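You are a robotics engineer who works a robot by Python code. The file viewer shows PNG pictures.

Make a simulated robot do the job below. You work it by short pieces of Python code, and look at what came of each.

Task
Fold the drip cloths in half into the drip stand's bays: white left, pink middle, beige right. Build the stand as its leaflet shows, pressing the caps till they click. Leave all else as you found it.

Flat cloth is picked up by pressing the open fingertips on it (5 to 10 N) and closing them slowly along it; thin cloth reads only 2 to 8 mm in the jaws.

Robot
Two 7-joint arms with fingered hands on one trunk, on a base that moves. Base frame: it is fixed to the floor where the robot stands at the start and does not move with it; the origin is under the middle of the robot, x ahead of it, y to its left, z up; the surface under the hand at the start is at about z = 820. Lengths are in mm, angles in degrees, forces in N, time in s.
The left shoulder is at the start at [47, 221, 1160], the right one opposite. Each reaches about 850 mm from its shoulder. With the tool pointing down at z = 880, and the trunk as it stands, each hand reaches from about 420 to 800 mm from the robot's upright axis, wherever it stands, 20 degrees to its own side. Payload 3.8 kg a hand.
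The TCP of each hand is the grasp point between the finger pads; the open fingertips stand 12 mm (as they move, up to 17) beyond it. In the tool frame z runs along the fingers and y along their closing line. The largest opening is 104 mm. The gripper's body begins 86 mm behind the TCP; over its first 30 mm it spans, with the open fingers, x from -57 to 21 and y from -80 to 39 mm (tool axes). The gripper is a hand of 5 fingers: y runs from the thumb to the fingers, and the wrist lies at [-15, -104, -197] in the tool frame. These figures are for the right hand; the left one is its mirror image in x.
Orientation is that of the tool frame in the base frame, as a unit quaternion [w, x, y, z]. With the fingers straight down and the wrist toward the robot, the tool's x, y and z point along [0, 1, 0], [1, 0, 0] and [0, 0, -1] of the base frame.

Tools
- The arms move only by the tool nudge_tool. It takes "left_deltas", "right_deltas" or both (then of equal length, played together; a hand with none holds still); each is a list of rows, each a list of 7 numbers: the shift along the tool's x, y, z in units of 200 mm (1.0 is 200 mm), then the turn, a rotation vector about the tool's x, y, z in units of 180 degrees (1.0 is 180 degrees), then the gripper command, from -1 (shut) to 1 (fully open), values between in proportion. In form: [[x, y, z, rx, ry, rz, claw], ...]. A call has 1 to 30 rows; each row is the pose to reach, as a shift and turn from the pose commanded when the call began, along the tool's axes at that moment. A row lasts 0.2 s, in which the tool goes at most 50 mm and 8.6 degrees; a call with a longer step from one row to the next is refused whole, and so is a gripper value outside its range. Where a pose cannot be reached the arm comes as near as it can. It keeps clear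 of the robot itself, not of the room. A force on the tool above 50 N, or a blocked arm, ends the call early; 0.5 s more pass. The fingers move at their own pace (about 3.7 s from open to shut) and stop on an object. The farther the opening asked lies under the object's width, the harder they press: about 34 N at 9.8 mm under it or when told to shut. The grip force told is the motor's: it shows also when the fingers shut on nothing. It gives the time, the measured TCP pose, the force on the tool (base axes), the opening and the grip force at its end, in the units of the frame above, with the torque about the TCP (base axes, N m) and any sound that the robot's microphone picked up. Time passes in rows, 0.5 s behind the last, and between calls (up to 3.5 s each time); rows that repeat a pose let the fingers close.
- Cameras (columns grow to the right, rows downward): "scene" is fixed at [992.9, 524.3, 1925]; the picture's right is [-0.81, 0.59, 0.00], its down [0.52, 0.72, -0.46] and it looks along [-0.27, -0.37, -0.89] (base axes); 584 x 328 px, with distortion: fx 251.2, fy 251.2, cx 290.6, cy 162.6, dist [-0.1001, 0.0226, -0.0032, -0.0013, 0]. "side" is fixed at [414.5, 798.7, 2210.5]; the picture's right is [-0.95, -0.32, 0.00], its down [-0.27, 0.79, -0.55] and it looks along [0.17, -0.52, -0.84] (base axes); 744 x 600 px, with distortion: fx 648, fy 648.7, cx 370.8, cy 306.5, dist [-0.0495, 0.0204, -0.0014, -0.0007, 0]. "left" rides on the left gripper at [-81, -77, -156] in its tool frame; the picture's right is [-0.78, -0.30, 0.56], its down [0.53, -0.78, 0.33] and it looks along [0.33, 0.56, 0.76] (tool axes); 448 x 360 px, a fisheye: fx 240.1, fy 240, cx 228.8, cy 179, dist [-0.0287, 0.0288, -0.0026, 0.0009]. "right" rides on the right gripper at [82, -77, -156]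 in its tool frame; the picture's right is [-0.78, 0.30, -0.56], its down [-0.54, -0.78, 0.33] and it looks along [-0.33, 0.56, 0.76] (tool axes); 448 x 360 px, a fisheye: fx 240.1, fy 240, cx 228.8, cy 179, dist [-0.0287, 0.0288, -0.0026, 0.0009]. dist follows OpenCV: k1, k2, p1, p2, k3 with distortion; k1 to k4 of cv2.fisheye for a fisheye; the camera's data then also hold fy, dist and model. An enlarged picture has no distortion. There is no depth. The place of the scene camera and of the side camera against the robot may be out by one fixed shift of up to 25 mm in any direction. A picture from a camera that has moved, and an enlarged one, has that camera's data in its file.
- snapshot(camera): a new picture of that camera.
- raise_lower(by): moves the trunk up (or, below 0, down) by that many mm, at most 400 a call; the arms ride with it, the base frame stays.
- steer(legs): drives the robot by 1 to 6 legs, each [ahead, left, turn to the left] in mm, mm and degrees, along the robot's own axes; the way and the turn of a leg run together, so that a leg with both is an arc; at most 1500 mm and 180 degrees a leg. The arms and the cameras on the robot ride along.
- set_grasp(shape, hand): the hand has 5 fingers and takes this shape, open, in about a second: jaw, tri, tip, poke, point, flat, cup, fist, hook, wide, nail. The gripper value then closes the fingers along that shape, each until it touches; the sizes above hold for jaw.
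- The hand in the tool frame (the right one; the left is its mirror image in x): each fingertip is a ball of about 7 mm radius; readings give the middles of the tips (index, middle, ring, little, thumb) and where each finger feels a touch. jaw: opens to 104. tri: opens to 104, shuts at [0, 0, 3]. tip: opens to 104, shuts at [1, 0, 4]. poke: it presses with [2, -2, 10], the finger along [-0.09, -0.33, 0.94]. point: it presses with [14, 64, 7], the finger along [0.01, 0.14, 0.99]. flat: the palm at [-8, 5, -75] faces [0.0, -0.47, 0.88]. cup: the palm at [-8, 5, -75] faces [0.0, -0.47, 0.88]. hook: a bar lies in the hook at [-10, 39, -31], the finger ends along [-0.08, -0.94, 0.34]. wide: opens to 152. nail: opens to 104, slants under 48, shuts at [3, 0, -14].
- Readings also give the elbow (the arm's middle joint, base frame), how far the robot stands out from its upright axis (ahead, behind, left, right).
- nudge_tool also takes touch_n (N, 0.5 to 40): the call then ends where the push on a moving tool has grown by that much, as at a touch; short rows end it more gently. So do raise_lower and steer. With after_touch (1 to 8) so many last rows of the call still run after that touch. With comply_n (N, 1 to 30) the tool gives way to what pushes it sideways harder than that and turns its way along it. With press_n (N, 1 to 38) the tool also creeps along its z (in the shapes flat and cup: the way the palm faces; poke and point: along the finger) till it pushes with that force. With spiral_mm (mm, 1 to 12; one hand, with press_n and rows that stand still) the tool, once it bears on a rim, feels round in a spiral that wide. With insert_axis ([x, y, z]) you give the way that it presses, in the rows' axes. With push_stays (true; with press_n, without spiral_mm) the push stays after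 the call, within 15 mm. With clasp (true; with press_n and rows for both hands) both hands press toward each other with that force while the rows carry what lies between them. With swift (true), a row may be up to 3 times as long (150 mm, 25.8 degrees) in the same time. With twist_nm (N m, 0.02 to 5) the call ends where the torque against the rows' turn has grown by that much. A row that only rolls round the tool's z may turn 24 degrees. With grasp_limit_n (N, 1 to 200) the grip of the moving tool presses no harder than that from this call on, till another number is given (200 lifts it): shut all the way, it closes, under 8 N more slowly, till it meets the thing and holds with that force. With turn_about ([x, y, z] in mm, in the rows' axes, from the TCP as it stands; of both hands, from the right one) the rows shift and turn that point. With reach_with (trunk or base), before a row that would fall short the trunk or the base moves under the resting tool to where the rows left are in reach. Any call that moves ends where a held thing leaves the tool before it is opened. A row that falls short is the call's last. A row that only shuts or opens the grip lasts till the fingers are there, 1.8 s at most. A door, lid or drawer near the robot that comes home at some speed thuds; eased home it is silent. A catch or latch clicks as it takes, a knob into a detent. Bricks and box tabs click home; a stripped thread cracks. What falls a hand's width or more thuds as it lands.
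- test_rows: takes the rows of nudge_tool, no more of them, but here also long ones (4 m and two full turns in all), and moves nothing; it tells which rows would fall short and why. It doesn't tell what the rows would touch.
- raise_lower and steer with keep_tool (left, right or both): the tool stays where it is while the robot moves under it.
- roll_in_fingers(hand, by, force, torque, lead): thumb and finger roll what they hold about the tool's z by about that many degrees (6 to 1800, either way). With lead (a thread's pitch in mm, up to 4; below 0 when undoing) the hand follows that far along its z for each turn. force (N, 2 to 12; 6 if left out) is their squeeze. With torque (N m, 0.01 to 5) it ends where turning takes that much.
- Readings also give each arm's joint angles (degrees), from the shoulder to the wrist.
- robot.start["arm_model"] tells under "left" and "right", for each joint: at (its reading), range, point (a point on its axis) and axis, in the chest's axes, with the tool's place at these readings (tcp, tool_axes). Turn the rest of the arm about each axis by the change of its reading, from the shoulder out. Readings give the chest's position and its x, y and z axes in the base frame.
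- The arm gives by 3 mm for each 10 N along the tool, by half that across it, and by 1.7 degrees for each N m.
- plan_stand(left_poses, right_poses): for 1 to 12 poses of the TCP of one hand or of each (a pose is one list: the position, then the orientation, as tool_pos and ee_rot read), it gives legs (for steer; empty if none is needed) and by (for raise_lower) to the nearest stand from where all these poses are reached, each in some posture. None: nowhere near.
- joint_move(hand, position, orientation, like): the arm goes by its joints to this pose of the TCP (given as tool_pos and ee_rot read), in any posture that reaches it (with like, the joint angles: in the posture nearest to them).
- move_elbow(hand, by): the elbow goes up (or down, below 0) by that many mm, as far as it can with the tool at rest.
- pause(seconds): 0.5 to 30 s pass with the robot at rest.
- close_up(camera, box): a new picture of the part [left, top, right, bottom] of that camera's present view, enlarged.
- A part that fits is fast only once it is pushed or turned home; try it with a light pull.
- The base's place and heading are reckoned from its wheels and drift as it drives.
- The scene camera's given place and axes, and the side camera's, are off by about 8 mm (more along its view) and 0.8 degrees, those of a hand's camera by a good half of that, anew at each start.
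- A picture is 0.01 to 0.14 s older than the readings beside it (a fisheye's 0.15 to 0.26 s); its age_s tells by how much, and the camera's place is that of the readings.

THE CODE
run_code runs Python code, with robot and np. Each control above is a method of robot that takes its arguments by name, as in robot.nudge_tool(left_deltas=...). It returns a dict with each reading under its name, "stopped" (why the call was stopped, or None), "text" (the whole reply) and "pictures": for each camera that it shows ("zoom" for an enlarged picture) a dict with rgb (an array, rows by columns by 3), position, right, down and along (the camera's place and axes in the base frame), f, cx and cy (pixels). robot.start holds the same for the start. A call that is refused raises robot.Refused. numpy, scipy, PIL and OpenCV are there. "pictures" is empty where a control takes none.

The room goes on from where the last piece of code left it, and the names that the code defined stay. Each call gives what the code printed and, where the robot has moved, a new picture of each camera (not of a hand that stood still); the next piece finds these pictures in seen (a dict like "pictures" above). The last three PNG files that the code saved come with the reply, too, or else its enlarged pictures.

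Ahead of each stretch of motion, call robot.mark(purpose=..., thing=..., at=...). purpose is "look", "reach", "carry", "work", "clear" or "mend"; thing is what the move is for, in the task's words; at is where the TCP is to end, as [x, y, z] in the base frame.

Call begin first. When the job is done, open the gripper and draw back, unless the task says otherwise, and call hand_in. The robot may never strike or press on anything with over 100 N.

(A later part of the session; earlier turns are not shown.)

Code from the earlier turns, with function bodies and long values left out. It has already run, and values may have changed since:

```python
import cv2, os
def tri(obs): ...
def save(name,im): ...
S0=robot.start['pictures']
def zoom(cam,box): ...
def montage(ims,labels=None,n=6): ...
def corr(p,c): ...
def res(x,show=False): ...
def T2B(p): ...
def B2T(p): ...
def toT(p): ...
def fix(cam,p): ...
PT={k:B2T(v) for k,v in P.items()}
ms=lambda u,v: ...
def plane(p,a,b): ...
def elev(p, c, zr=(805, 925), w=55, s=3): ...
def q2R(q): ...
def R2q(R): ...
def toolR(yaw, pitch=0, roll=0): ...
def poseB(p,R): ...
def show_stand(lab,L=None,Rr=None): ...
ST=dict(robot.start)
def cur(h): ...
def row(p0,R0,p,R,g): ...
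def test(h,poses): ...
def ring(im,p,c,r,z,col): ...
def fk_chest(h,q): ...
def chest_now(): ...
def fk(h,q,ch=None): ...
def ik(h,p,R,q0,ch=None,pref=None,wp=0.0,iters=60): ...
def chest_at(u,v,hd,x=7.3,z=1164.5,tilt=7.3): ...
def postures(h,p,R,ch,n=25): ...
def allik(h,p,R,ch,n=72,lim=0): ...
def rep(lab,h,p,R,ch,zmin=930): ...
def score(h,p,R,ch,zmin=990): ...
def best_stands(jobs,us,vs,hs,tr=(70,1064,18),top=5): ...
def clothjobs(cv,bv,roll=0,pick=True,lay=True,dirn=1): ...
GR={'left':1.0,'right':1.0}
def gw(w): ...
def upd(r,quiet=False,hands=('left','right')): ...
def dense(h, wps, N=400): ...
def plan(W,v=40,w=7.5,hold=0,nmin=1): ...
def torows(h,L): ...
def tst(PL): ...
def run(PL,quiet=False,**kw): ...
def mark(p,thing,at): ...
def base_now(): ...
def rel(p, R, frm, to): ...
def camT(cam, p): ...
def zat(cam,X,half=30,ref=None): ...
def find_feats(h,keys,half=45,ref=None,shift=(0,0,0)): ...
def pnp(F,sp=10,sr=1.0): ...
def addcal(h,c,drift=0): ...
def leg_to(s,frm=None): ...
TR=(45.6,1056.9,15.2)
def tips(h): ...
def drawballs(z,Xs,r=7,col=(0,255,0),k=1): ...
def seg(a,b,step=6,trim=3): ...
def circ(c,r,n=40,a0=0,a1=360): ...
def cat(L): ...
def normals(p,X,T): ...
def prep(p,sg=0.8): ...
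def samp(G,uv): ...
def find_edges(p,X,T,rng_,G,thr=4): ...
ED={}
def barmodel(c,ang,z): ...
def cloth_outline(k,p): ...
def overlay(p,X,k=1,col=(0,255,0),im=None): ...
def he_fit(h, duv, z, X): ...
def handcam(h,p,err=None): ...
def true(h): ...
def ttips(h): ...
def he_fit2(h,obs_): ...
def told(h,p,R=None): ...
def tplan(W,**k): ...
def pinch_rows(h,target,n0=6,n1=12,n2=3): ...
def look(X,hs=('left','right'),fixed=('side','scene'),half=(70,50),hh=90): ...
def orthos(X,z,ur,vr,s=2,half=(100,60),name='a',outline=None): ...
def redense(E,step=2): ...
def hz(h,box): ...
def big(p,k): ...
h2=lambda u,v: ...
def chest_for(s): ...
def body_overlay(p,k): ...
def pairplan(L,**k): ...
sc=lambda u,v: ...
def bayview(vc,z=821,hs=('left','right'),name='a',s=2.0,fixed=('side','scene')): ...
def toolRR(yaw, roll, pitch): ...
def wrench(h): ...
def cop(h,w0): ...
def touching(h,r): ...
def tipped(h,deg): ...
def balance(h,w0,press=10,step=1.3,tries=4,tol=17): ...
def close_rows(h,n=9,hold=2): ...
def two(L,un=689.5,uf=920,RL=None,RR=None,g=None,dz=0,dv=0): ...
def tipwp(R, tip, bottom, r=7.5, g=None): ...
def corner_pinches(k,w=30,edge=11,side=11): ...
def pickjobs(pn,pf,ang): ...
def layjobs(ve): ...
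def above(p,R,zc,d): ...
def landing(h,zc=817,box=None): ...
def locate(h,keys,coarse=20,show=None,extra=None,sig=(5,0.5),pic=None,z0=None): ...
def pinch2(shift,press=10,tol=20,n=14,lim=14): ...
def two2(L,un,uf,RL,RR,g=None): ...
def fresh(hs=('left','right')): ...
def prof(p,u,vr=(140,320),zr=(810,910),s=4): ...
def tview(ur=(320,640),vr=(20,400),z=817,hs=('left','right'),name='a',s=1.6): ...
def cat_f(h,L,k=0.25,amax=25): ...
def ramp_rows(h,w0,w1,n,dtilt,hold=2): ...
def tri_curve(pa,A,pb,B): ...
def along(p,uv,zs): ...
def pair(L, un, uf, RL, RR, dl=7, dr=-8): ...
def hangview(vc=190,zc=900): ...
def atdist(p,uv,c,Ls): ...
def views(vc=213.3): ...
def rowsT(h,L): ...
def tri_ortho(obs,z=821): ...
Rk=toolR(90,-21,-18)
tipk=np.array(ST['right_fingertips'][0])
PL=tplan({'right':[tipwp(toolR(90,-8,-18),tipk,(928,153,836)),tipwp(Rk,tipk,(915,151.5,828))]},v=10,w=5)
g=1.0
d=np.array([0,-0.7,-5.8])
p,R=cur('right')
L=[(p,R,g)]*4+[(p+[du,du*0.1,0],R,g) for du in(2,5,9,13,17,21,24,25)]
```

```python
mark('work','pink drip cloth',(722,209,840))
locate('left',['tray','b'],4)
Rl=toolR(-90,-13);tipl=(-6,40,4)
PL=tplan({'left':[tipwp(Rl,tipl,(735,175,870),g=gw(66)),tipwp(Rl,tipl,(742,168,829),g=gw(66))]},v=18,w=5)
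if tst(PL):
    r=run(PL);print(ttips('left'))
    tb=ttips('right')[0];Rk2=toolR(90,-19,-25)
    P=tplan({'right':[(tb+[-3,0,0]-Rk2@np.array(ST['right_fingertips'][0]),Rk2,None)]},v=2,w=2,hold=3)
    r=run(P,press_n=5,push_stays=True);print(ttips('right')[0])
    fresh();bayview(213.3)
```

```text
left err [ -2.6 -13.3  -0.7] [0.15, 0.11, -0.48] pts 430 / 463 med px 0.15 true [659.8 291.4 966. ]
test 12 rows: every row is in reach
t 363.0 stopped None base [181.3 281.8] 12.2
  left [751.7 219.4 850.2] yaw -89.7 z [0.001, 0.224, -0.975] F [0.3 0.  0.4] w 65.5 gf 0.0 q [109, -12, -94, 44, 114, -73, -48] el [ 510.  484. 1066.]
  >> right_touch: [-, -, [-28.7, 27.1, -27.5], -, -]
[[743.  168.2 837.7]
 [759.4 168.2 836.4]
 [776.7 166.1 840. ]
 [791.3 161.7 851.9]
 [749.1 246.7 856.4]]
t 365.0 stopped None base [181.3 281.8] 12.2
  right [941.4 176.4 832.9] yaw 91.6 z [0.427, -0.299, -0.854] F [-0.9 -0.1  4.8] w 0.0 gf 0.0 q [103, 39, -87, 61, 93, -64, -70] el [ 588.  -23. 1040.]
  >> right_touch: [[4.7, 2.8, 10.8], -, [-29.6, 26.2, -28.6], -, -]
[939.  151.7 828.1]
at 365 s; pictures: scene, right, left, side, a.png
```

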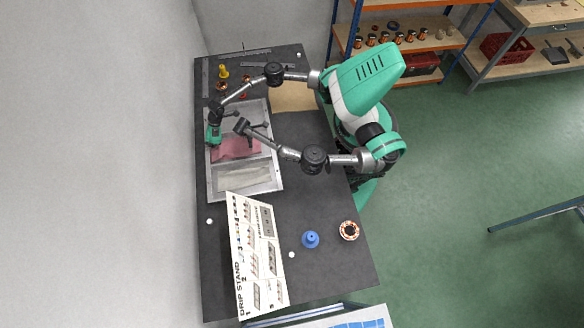

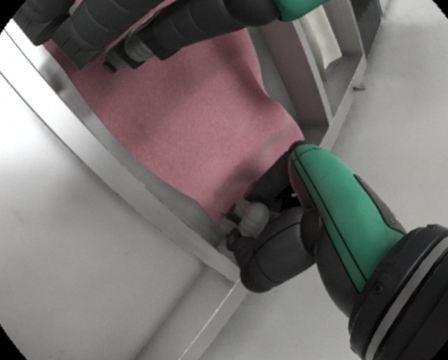

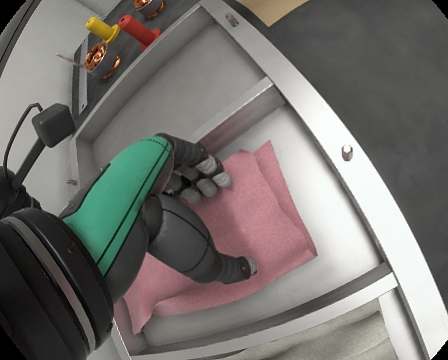

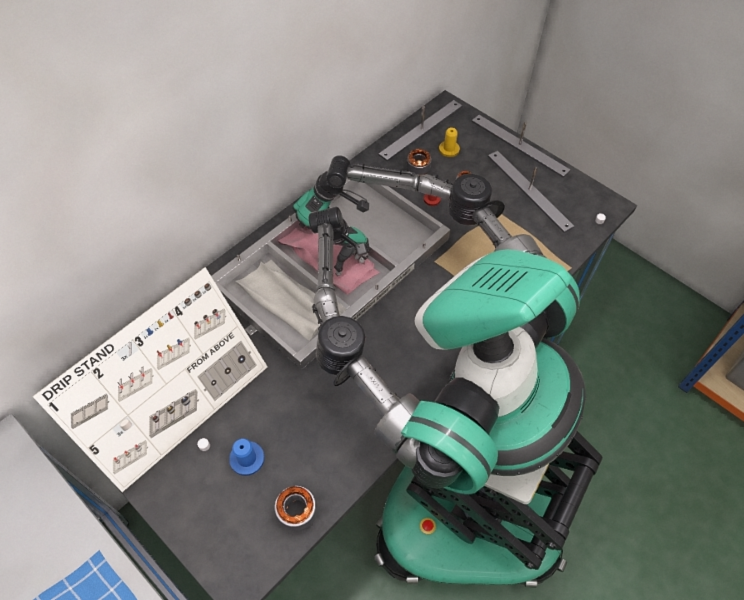

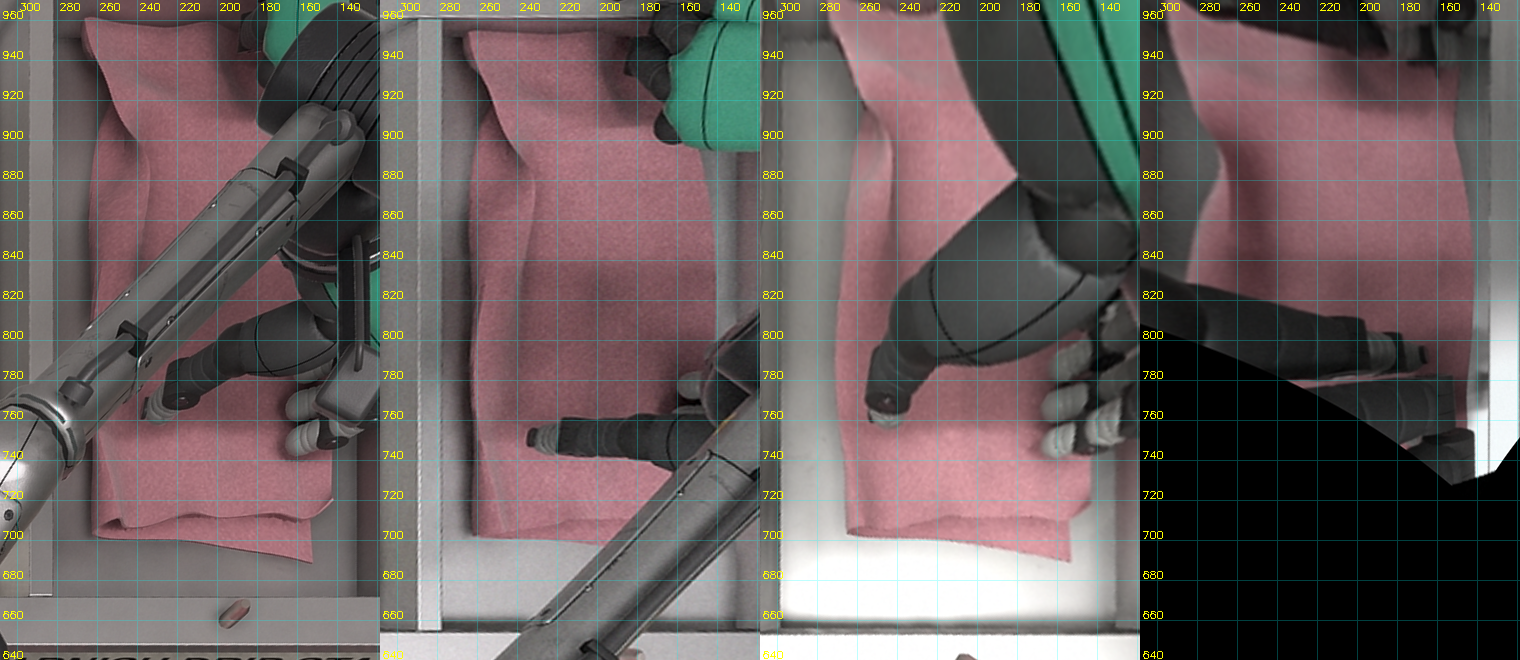

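```python
p,R=cur('left');g=GR['left'];d=np.array([0,3,-5.5])
r=run({'left':[(p+d*0.6,R,g),(p+d,R,g)]},quiet=True)
p,R=cur('left')
L=[(p,R,g)]*4+[(p+[-du,0,0],R,g) for du in(2,5,9,13,17,21,24,25)]
r=run({'left':L},press_n=3);print(ttips('left'),ST['right_ft_force']);fresh();bayview(213.3)
save('c',montage([zat('scene',np.array((915,200,830.)),20,S0['scene'])['rgb'],zat('side',np.array((700,200,830.)),24,S0['side'])['rgb']],n=2))
```

```text
t 368.8 stopped None base [181.3 281.8] 12.2
  left [726.5 222.4 843. ] yaw -89.8 z [0.002, 0.22, -0.975] F [ 1.3 -0.2  2.7] w 66.1 gf 0.1 q [109, -6, -95, 58, 112, -69, -42] el [ 512.  517. 1067.]
  >> right_touch: [[6.2, 2.0, 9.9], -, [-29.5, 26.8, -27.9], -, -]
[[717.8 171.1 830.7]
 [734.2 171.1 829.4]
 [751.5 168.9 833. ]
 [766.1 164.6 845. ]
 [724.  249.7 849.1]] [-0.8, 0.4, 6.0]
at 369 s; pictures: scene, left, side, a.png, c.png
```

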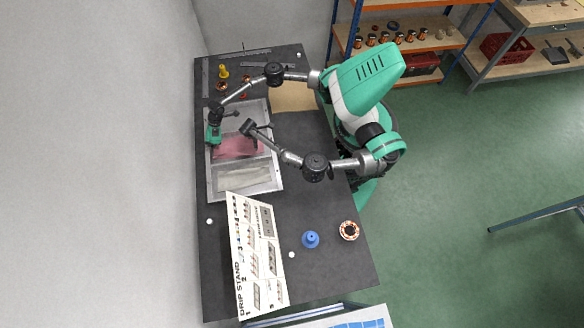

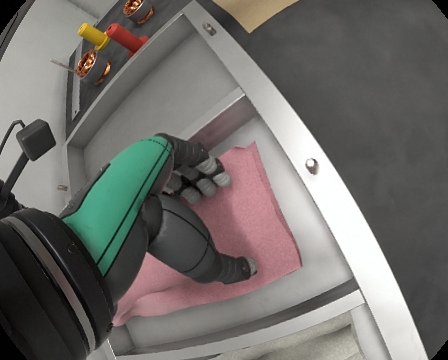

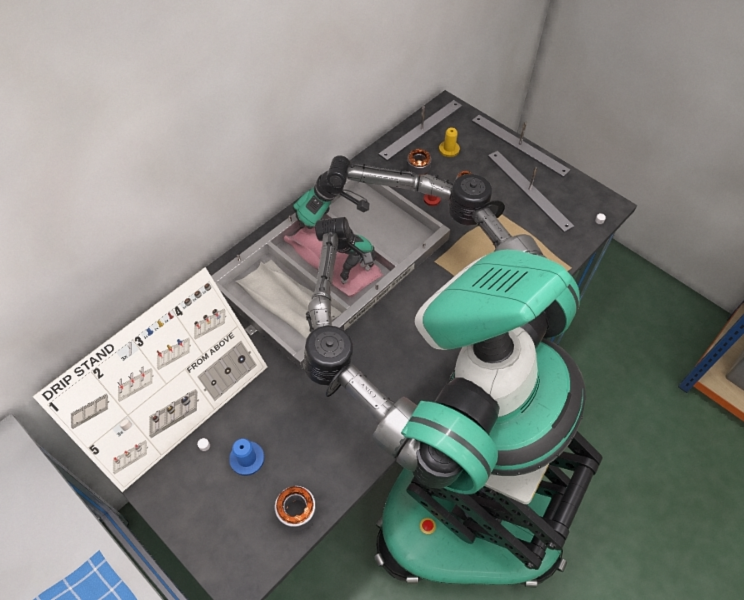

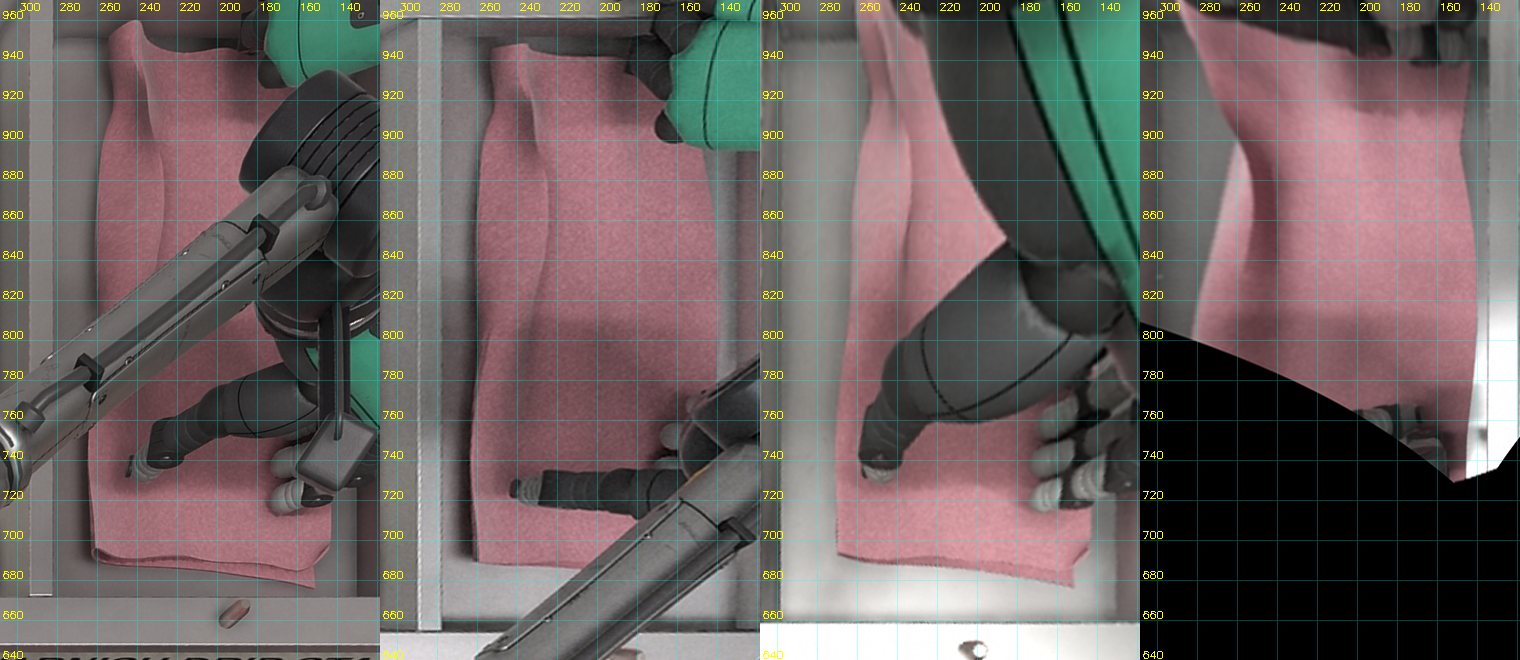

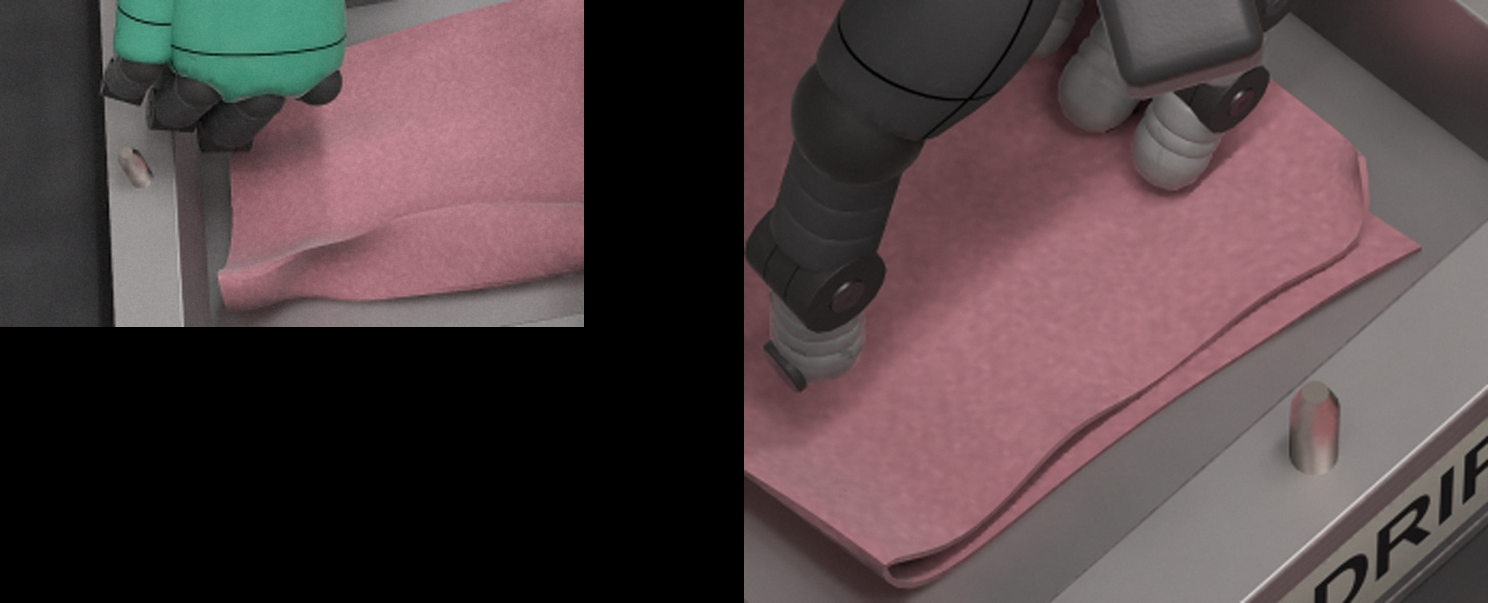

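```python
mark('clear','pink drip cloth',(870,160,940))
pl,pr=true('left')[0],true('right')[0]
PL=tplan({'right':[(pr+[-2,0,10],None,None),(pr+[-15,2,45],None,None),((880,170,935),toolR(90,-5,-10),None)],'left':[(pl+[0,1,10],None,None),(pl+[-8,20,50],toolR(-90,-8),None),((680,280,950),toolR(-90),None)]},v=18,w=6)
if tst(PL):
    r=run(PL);fresh();locate('right',['tray'],3);bayview(213.3)
    ZR=handcam('right',zoom('right',[90,120,260,290]));save('b',cv2.resize(ZR['rgb'],(896,896)))
    save('c',montage([zat('side',np.array((900,205,830.)),30,S0['side'])['rgb'],zat('side',np.array((720,205,830.)),30,S0['side'])['rgb']],n=2))
```

```text
test 9 rows: every row is in reach
t 371.3 stopped None base [181.4 281.7] 12.2
  right [883.  190.5 933. ] yaw 91.5 z [0.172, -0.094, -0.981] F [ 0.2 -0.   0.2] w 0.0 gf 0.1 q [109, 42, -79, 62, 109, -80, -62] el [ 579.  -40. 1068.]
  left [683.4 292.5 949.4] yaw -89.2 z [0.0, -0.002, -1.0] F [0.2 0.6 0.3] w 66.3 gf 0.0 q [113, 19, -84, 84, 119, -69, -38] el [ 481.  639. 1090.]
right err [ -3.  -22.   -1.8] [0.11, 0.0, -1.1] pts 354 / 379 med px 0.26 true [880.  168.5 931.2]
at 371 s; pictures: scene, right, left, side, a.png, b.png, c.png
```

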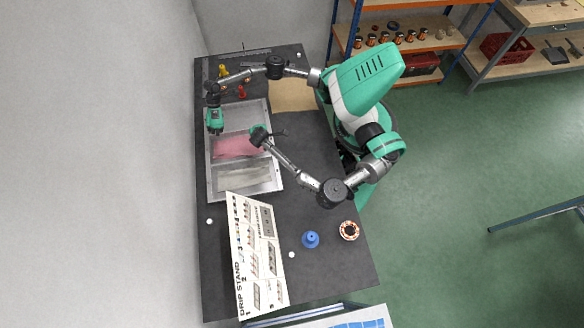

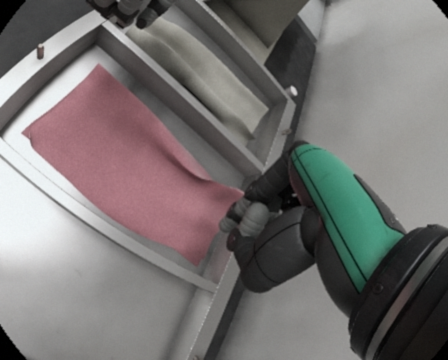

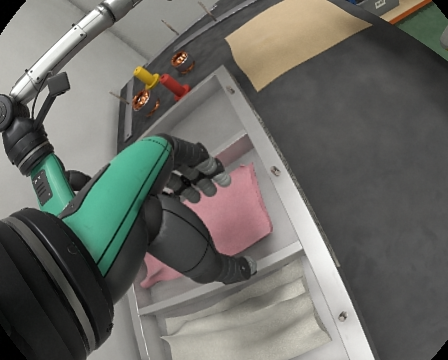

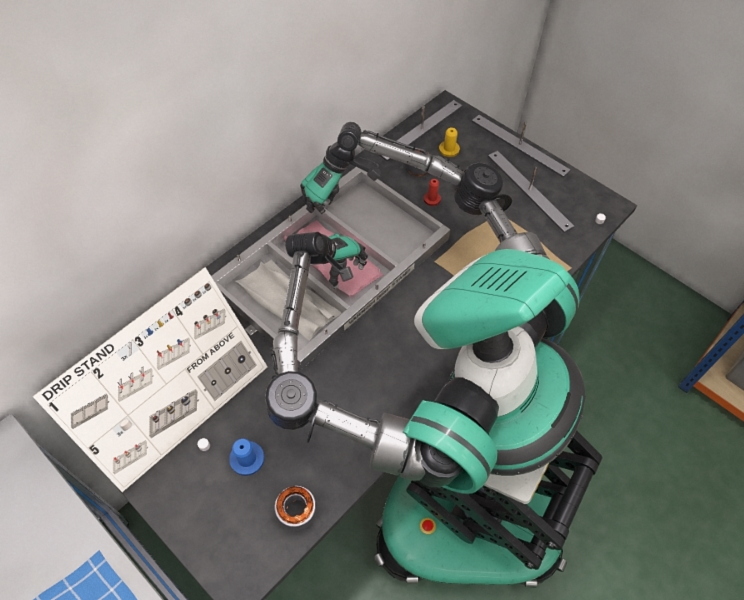

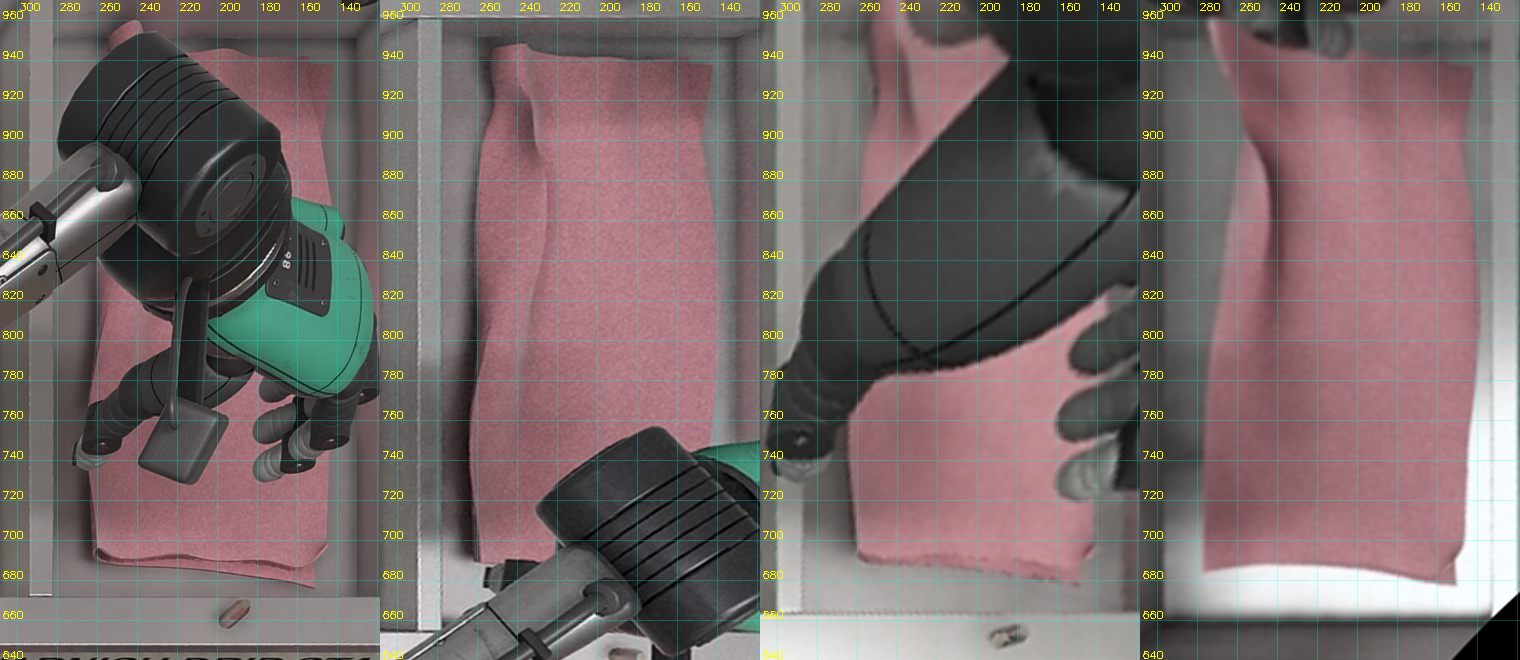

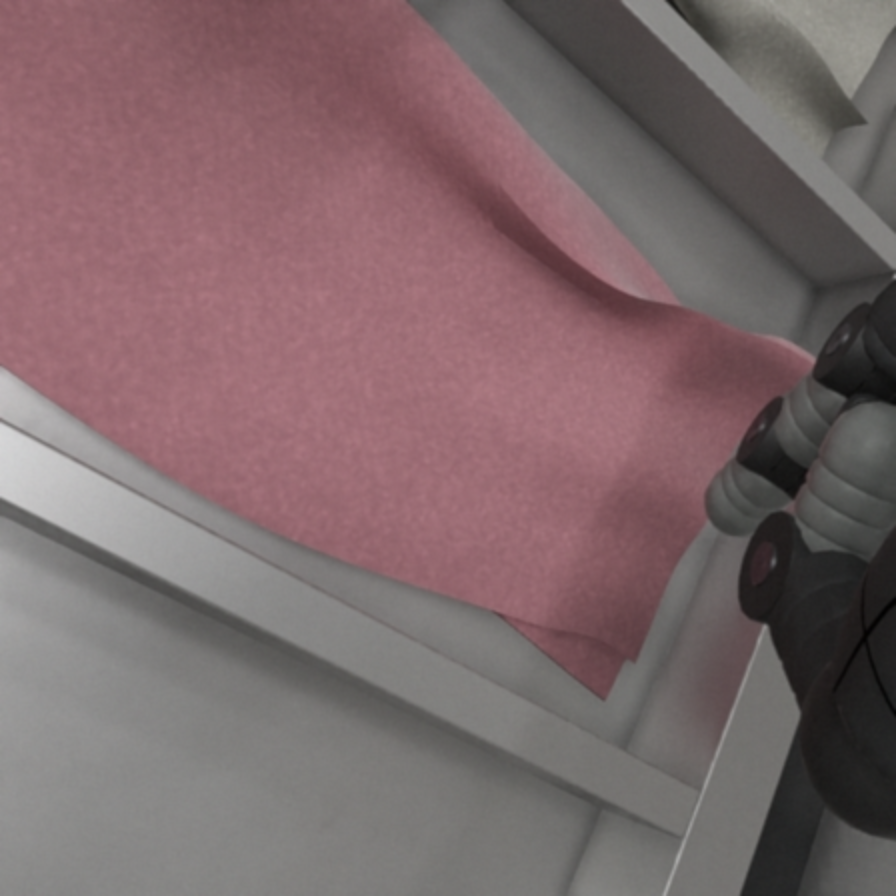

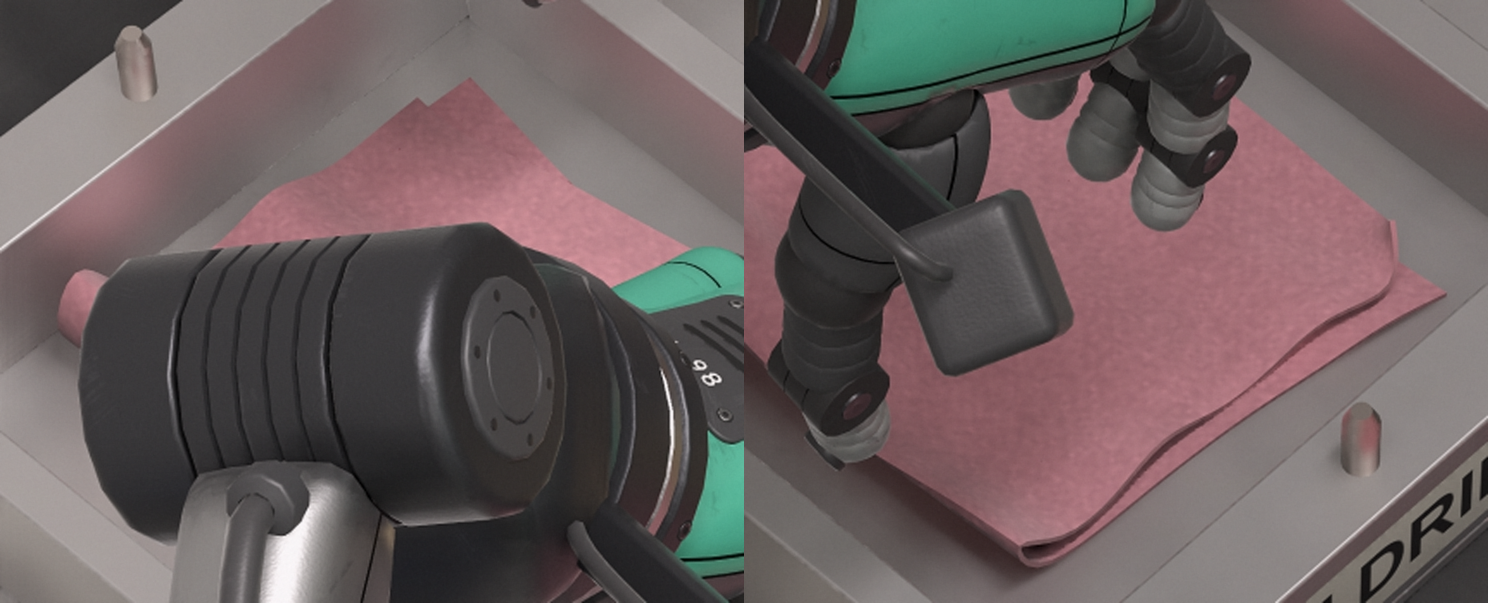

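```python
X=ED['b'][0];c0=np.mean([PT['b'+k][:2] for k in('NL','NR','FL','FR')],0);e=((PT['bFL']+PT['bFR'])-(PT['bNL']+PT['bNR']))[:2];e/=np.linalg.norm(e);n=np.array([-e[1],e[0]])
a=(X[:,:2]-c0)@e;b=(X[:,:2]-c0)@n;print(c0,np.degrees(np.arctan2(e[1],e[0])))
for aa in(-125,-105,-50,0,50,105,125):
    m=np.abs(a-aa)<6;print(aa,np.median(b[m&(b>100)]).round(1),np.median(b[m&(b<-100)]).round(1))
for bb in(-120,-40,0,40,120):
    m=np.abs(b-bb)<6;print('b',bb,np.median(a[m&(a>100)]).round(1),np.median(a[m&(a<-100)]).round(1))
jobs=[('left',(364,-87,826),toolR(-94.5)),('left',(364,-87,990),toolR(-94.5)),('right',(575,-104,826),toolR(85.5)),('right',(575,-104,990),toolR(85.5))]
best_stands(jobs,[-20,0,20],[-110,-80,-50,-20],[6,12],TR,top=6)
```

```text
[470.4 -95.5] -4.5347350444833365
-125 122.2 -116.4
-105 128.1 -129.5
-50 124.3 -131.3
0 127.4 -136.6
50 124.2 -135.0
105 126.7 -130.8
125 123.8 -130.3
b -120 133.1 -129.2
b -40 136.0 -123.5
b 0 139.6 -124.9
b 40 136.5 -123.7
b 120 130.8 -131.4
   38 (-20, -20, 12, array([38., 38., 48., 38.]))
   35 (-20, -50, 12, array([35., 40., 48., 37.]))
   34 (0, -20, 12, array([34., 39., 47., 35.]))
   32 (-20, -20, 6, array([32., 38., 46., 38.]))
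   32 (-20, -80, 12, array([32., 38., 50., 40.]))
   30 (0, -50, 12, array([30., 36., 47., 38.]))
at 371 s; pictures: none, as the robot has not moved
```

```python
pbn=c0-101*e-0.7*n;pbf=c0+104*e-2*n;print(pbn,pbf)
mark('reach','beige drip cloth',(*pbf,828))
r=upd(robot.set_grasp(shape='jaw',hand='right'),quiet=True);GR['right']=1.0
r=upd(robot.steer(legs=[leg_to((0,-37,12.2))]));fresh()
save('a',montage([locate('left',['tray','table','b'],15),locate('right',['tray','table','b','A','B'],15)],n=2))
```

```text
[369.7 -88.3] [ 574.  -105.8]
t 375.4 stopped None base [  3.6 -41.6] 12.7
  left [502.7 -27.5 949.9] yaw -89.0 z [0.002, -0.001, -1.0] F [0.2 0.2 0.4] w 66.3 gf 0.2 q [113, 19, -84, 84, 119, -69, -38] el [ 299.  320. 1090.]
  right [ 703.5 -128.7  933.5] yaw 91.8 z [0.174, -0.093, -0.98] F [0.  0.1 0.3] w 101.5 gf 0.2 q [109, 42, -79, 62, 109, -80, -62] el [ 402. -361. 1068.]
left err [-6.1 -9.4 -2.1] [0.11, 0.02, -0.46] pts 256 / 273 med px 0.21 true [496.7 -36.9 947.8]
right err [ -6.5 -17.6  -2. ] [-0.08, -0.11, -1.3] pts 501 / 566 med px 0.24 true [ 697.1 -146.3  931.5]
at 375 s; pictures: scene, right, left, side, a.png
```

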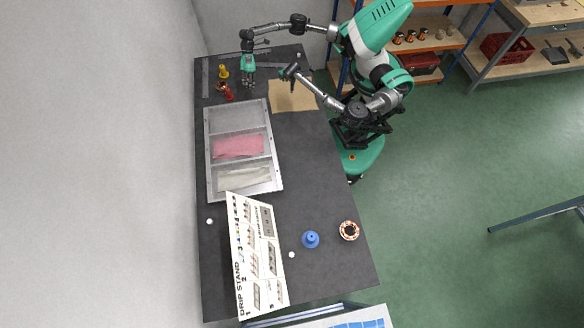

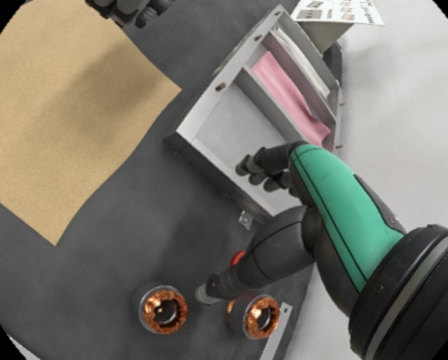

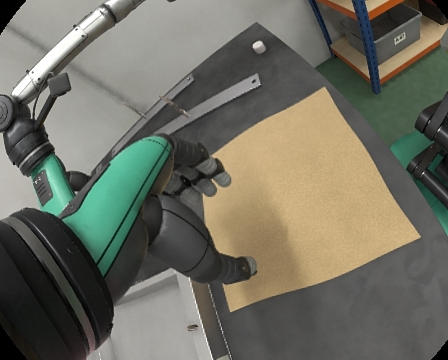

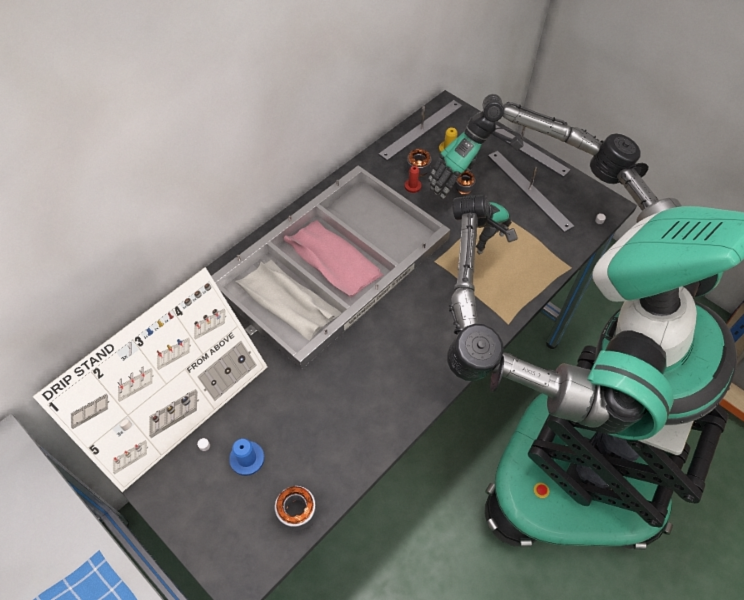

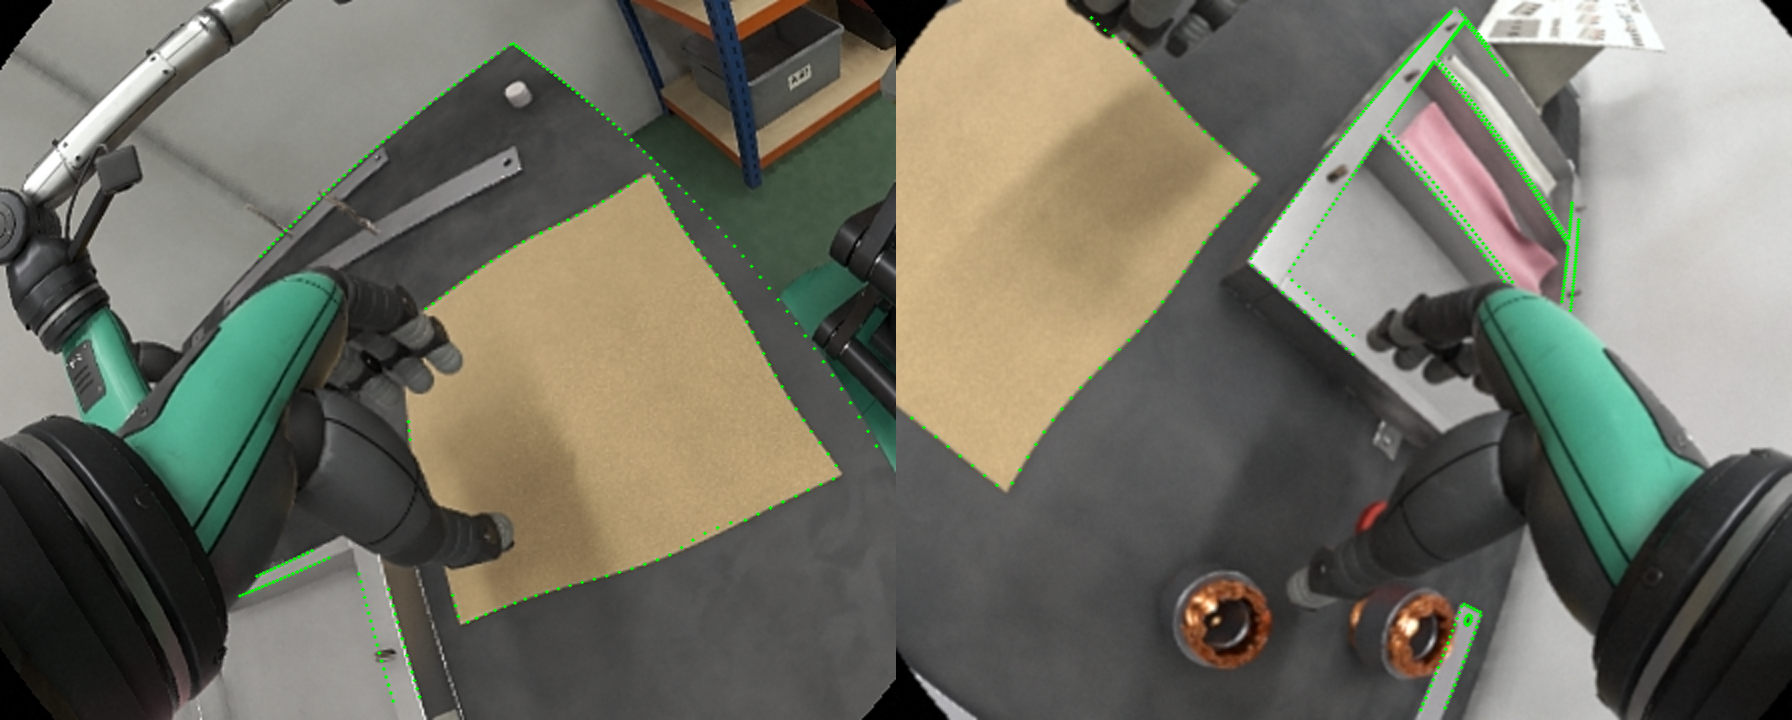

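```python
print(r['text'][:600])
za=zat('side',np.array((760,-280,830.)),90,S0['side']);zb=zat('scene',np.array((760,-280,830.)),50,S0['scene'])
old=np.array([(758.2,-141,815),(851.1,-330.1,815),(717.8,-234.3,815),(864.4,-202.9,815),(966.5,-335.6,912),(706,-492.4,912),(576.5,-361.6,912),(365.8,-407.7,834)])
save('a',overlay(za,old,2));save('b',overlay(zb,old,2))
```

```text
time: 375.4
left_tool_pos: [443.9, -237.6, 949.9]
left_ee_rot: [0.001, 0.978, -0.208, 0.001]
left_ft_force: [0.3, 0.1, 0.4]
left_wrist_torque: [0.01, 0.02, -0.01]
left_grip_width: 66.3
left_gripper_force: 0.2
left_shape: jaw
left_fingertips: [[-5.9, 39.7, 2.9], [10.5, 39.9, 4.2], [27.8, 41.1, 0.2], [42.4, 42.6, -12.4], [-0.1, -41.1, 2.5]]
left_joint angles: [113.1, 19.2, -83.8, 84.1, 118.7, -69.4, -38.0]
left_elbow: [406.2, 163.0, 1090.0]
right_tool_pos: [583.0, -414.3, 933.5]
right_ee_rot: [0.074, 0.196, 0.976, -0.066]
right_ft_force: [0.1, 0.1, 0.3]
right_wrist_torque: [-0.04, 0.03, 0.0]
rig
at 375 s; pictures: a.png, b.png
```

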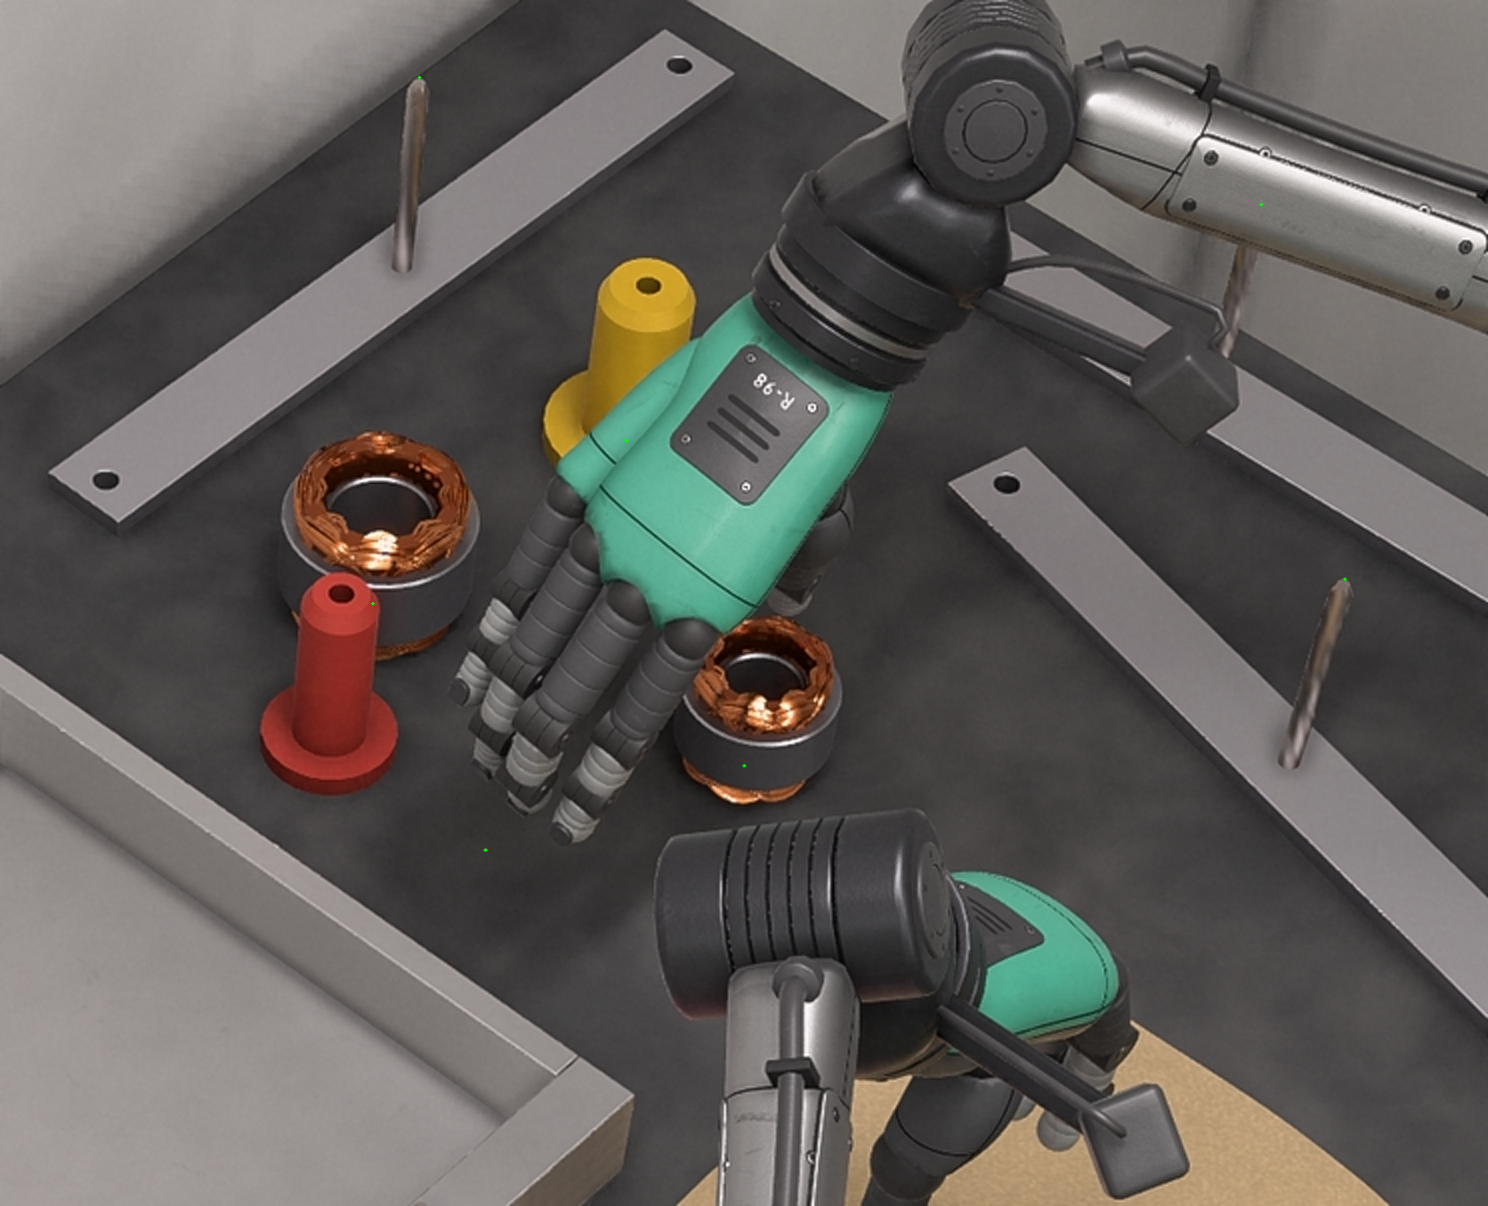

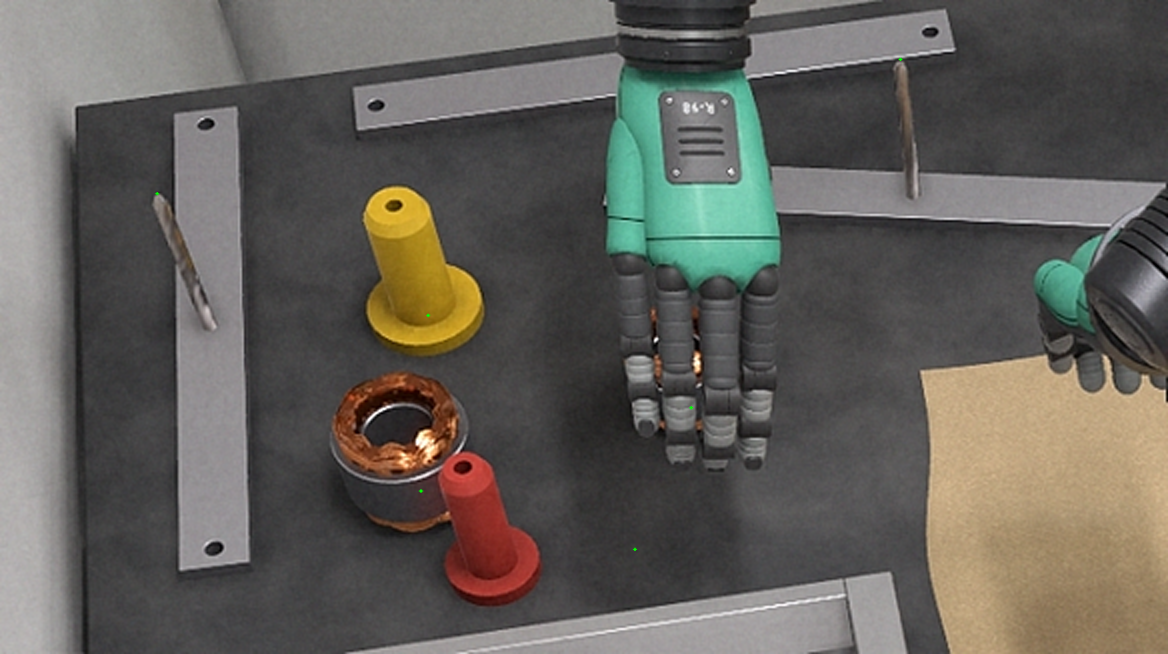

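```python
print('red',tri([(za,(340/2,594/2)),(zb,(463/2,467/2))]),'yellow',tri([(za,(648/2,286/2)),(zb,(394/2,206/2))]))
mark('reach','beige drip cloth',(*pbf,828))
RLb=toolR(-94.5,0.6);RRb=toolR(85.5,0.3)
W={'left':[((420,-70,900),RLb,gw(64)),((*(pbn+[0,-1]),842),RLb,gw(62))],'right':[((610,-115,915),RRb,gw(78)),((*(pbf+[0,1]),842),RRb,gw(62))]}
PL=tplan(W,v=18,hold=2)
if tst(PL):
    r=run(PL);fresh()
    save('a',montage([locate('left',['table','b'],4),locate('right',['tray','b'],4)],n=2))
    print(ttips('left')[[0,1,4]],ttips('right')[[0,1,4]])
```

```text
red (array([ 830.2, -139.6,  889.6]), [np.float64(0.010485440312127826), np.float64(0.010485440311949031)]) yellow (array([ 851.2, -330.4,  888.5]), [np.float64(0.1893790802561904), np.float64(0.18937908025617367)])
test 14 rows: every row is in reach
t 379.1 stopped None base [  3.9 -41.4] 12.7
  left [376.2 -79.4 844.4] yaw -93.9 z [-0.001, -0.016, -1.0] F [0.7 0.2 0.5] w 63.3 gf 0.1 q [107, 23, -93, 112, 105, -51, -23] el [ 292.  338. 1056.]
  right [580.6 -87.4 843.6] yaw 86.8 z [-0.005, 0.007, -1.0] F [0.2 0.3 0.6] w 61.6 gf 0.0 q [97, 58, -81, 96, 110, -63, -41] el [ 360. -428. 1027.]
left err [-4.  -8.4 -3.9] [-0.01, 0.15, -0.54] pts 132 / 151 med px 0.29 true [372.2 -87.8 840.5]
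right err [ -6.  -16.2  -1.9] [-0.14, -0.29, -1.45] pts 508 / 564 med px 0.32 true [ 574.6 -103.6  841.7]
[[ 362.9 -126.1  837.6]
 [ 379.6 -126.8  836.4]
 [ 374.6  -48.5  836.6]] [[ 571.8  -66.   837.5]
 [ 589.3  -66.7  837.4]
 [ 570.7 -141.7  838.1]]
at 379 s; pictures: scene, right, left, side, a.png
```

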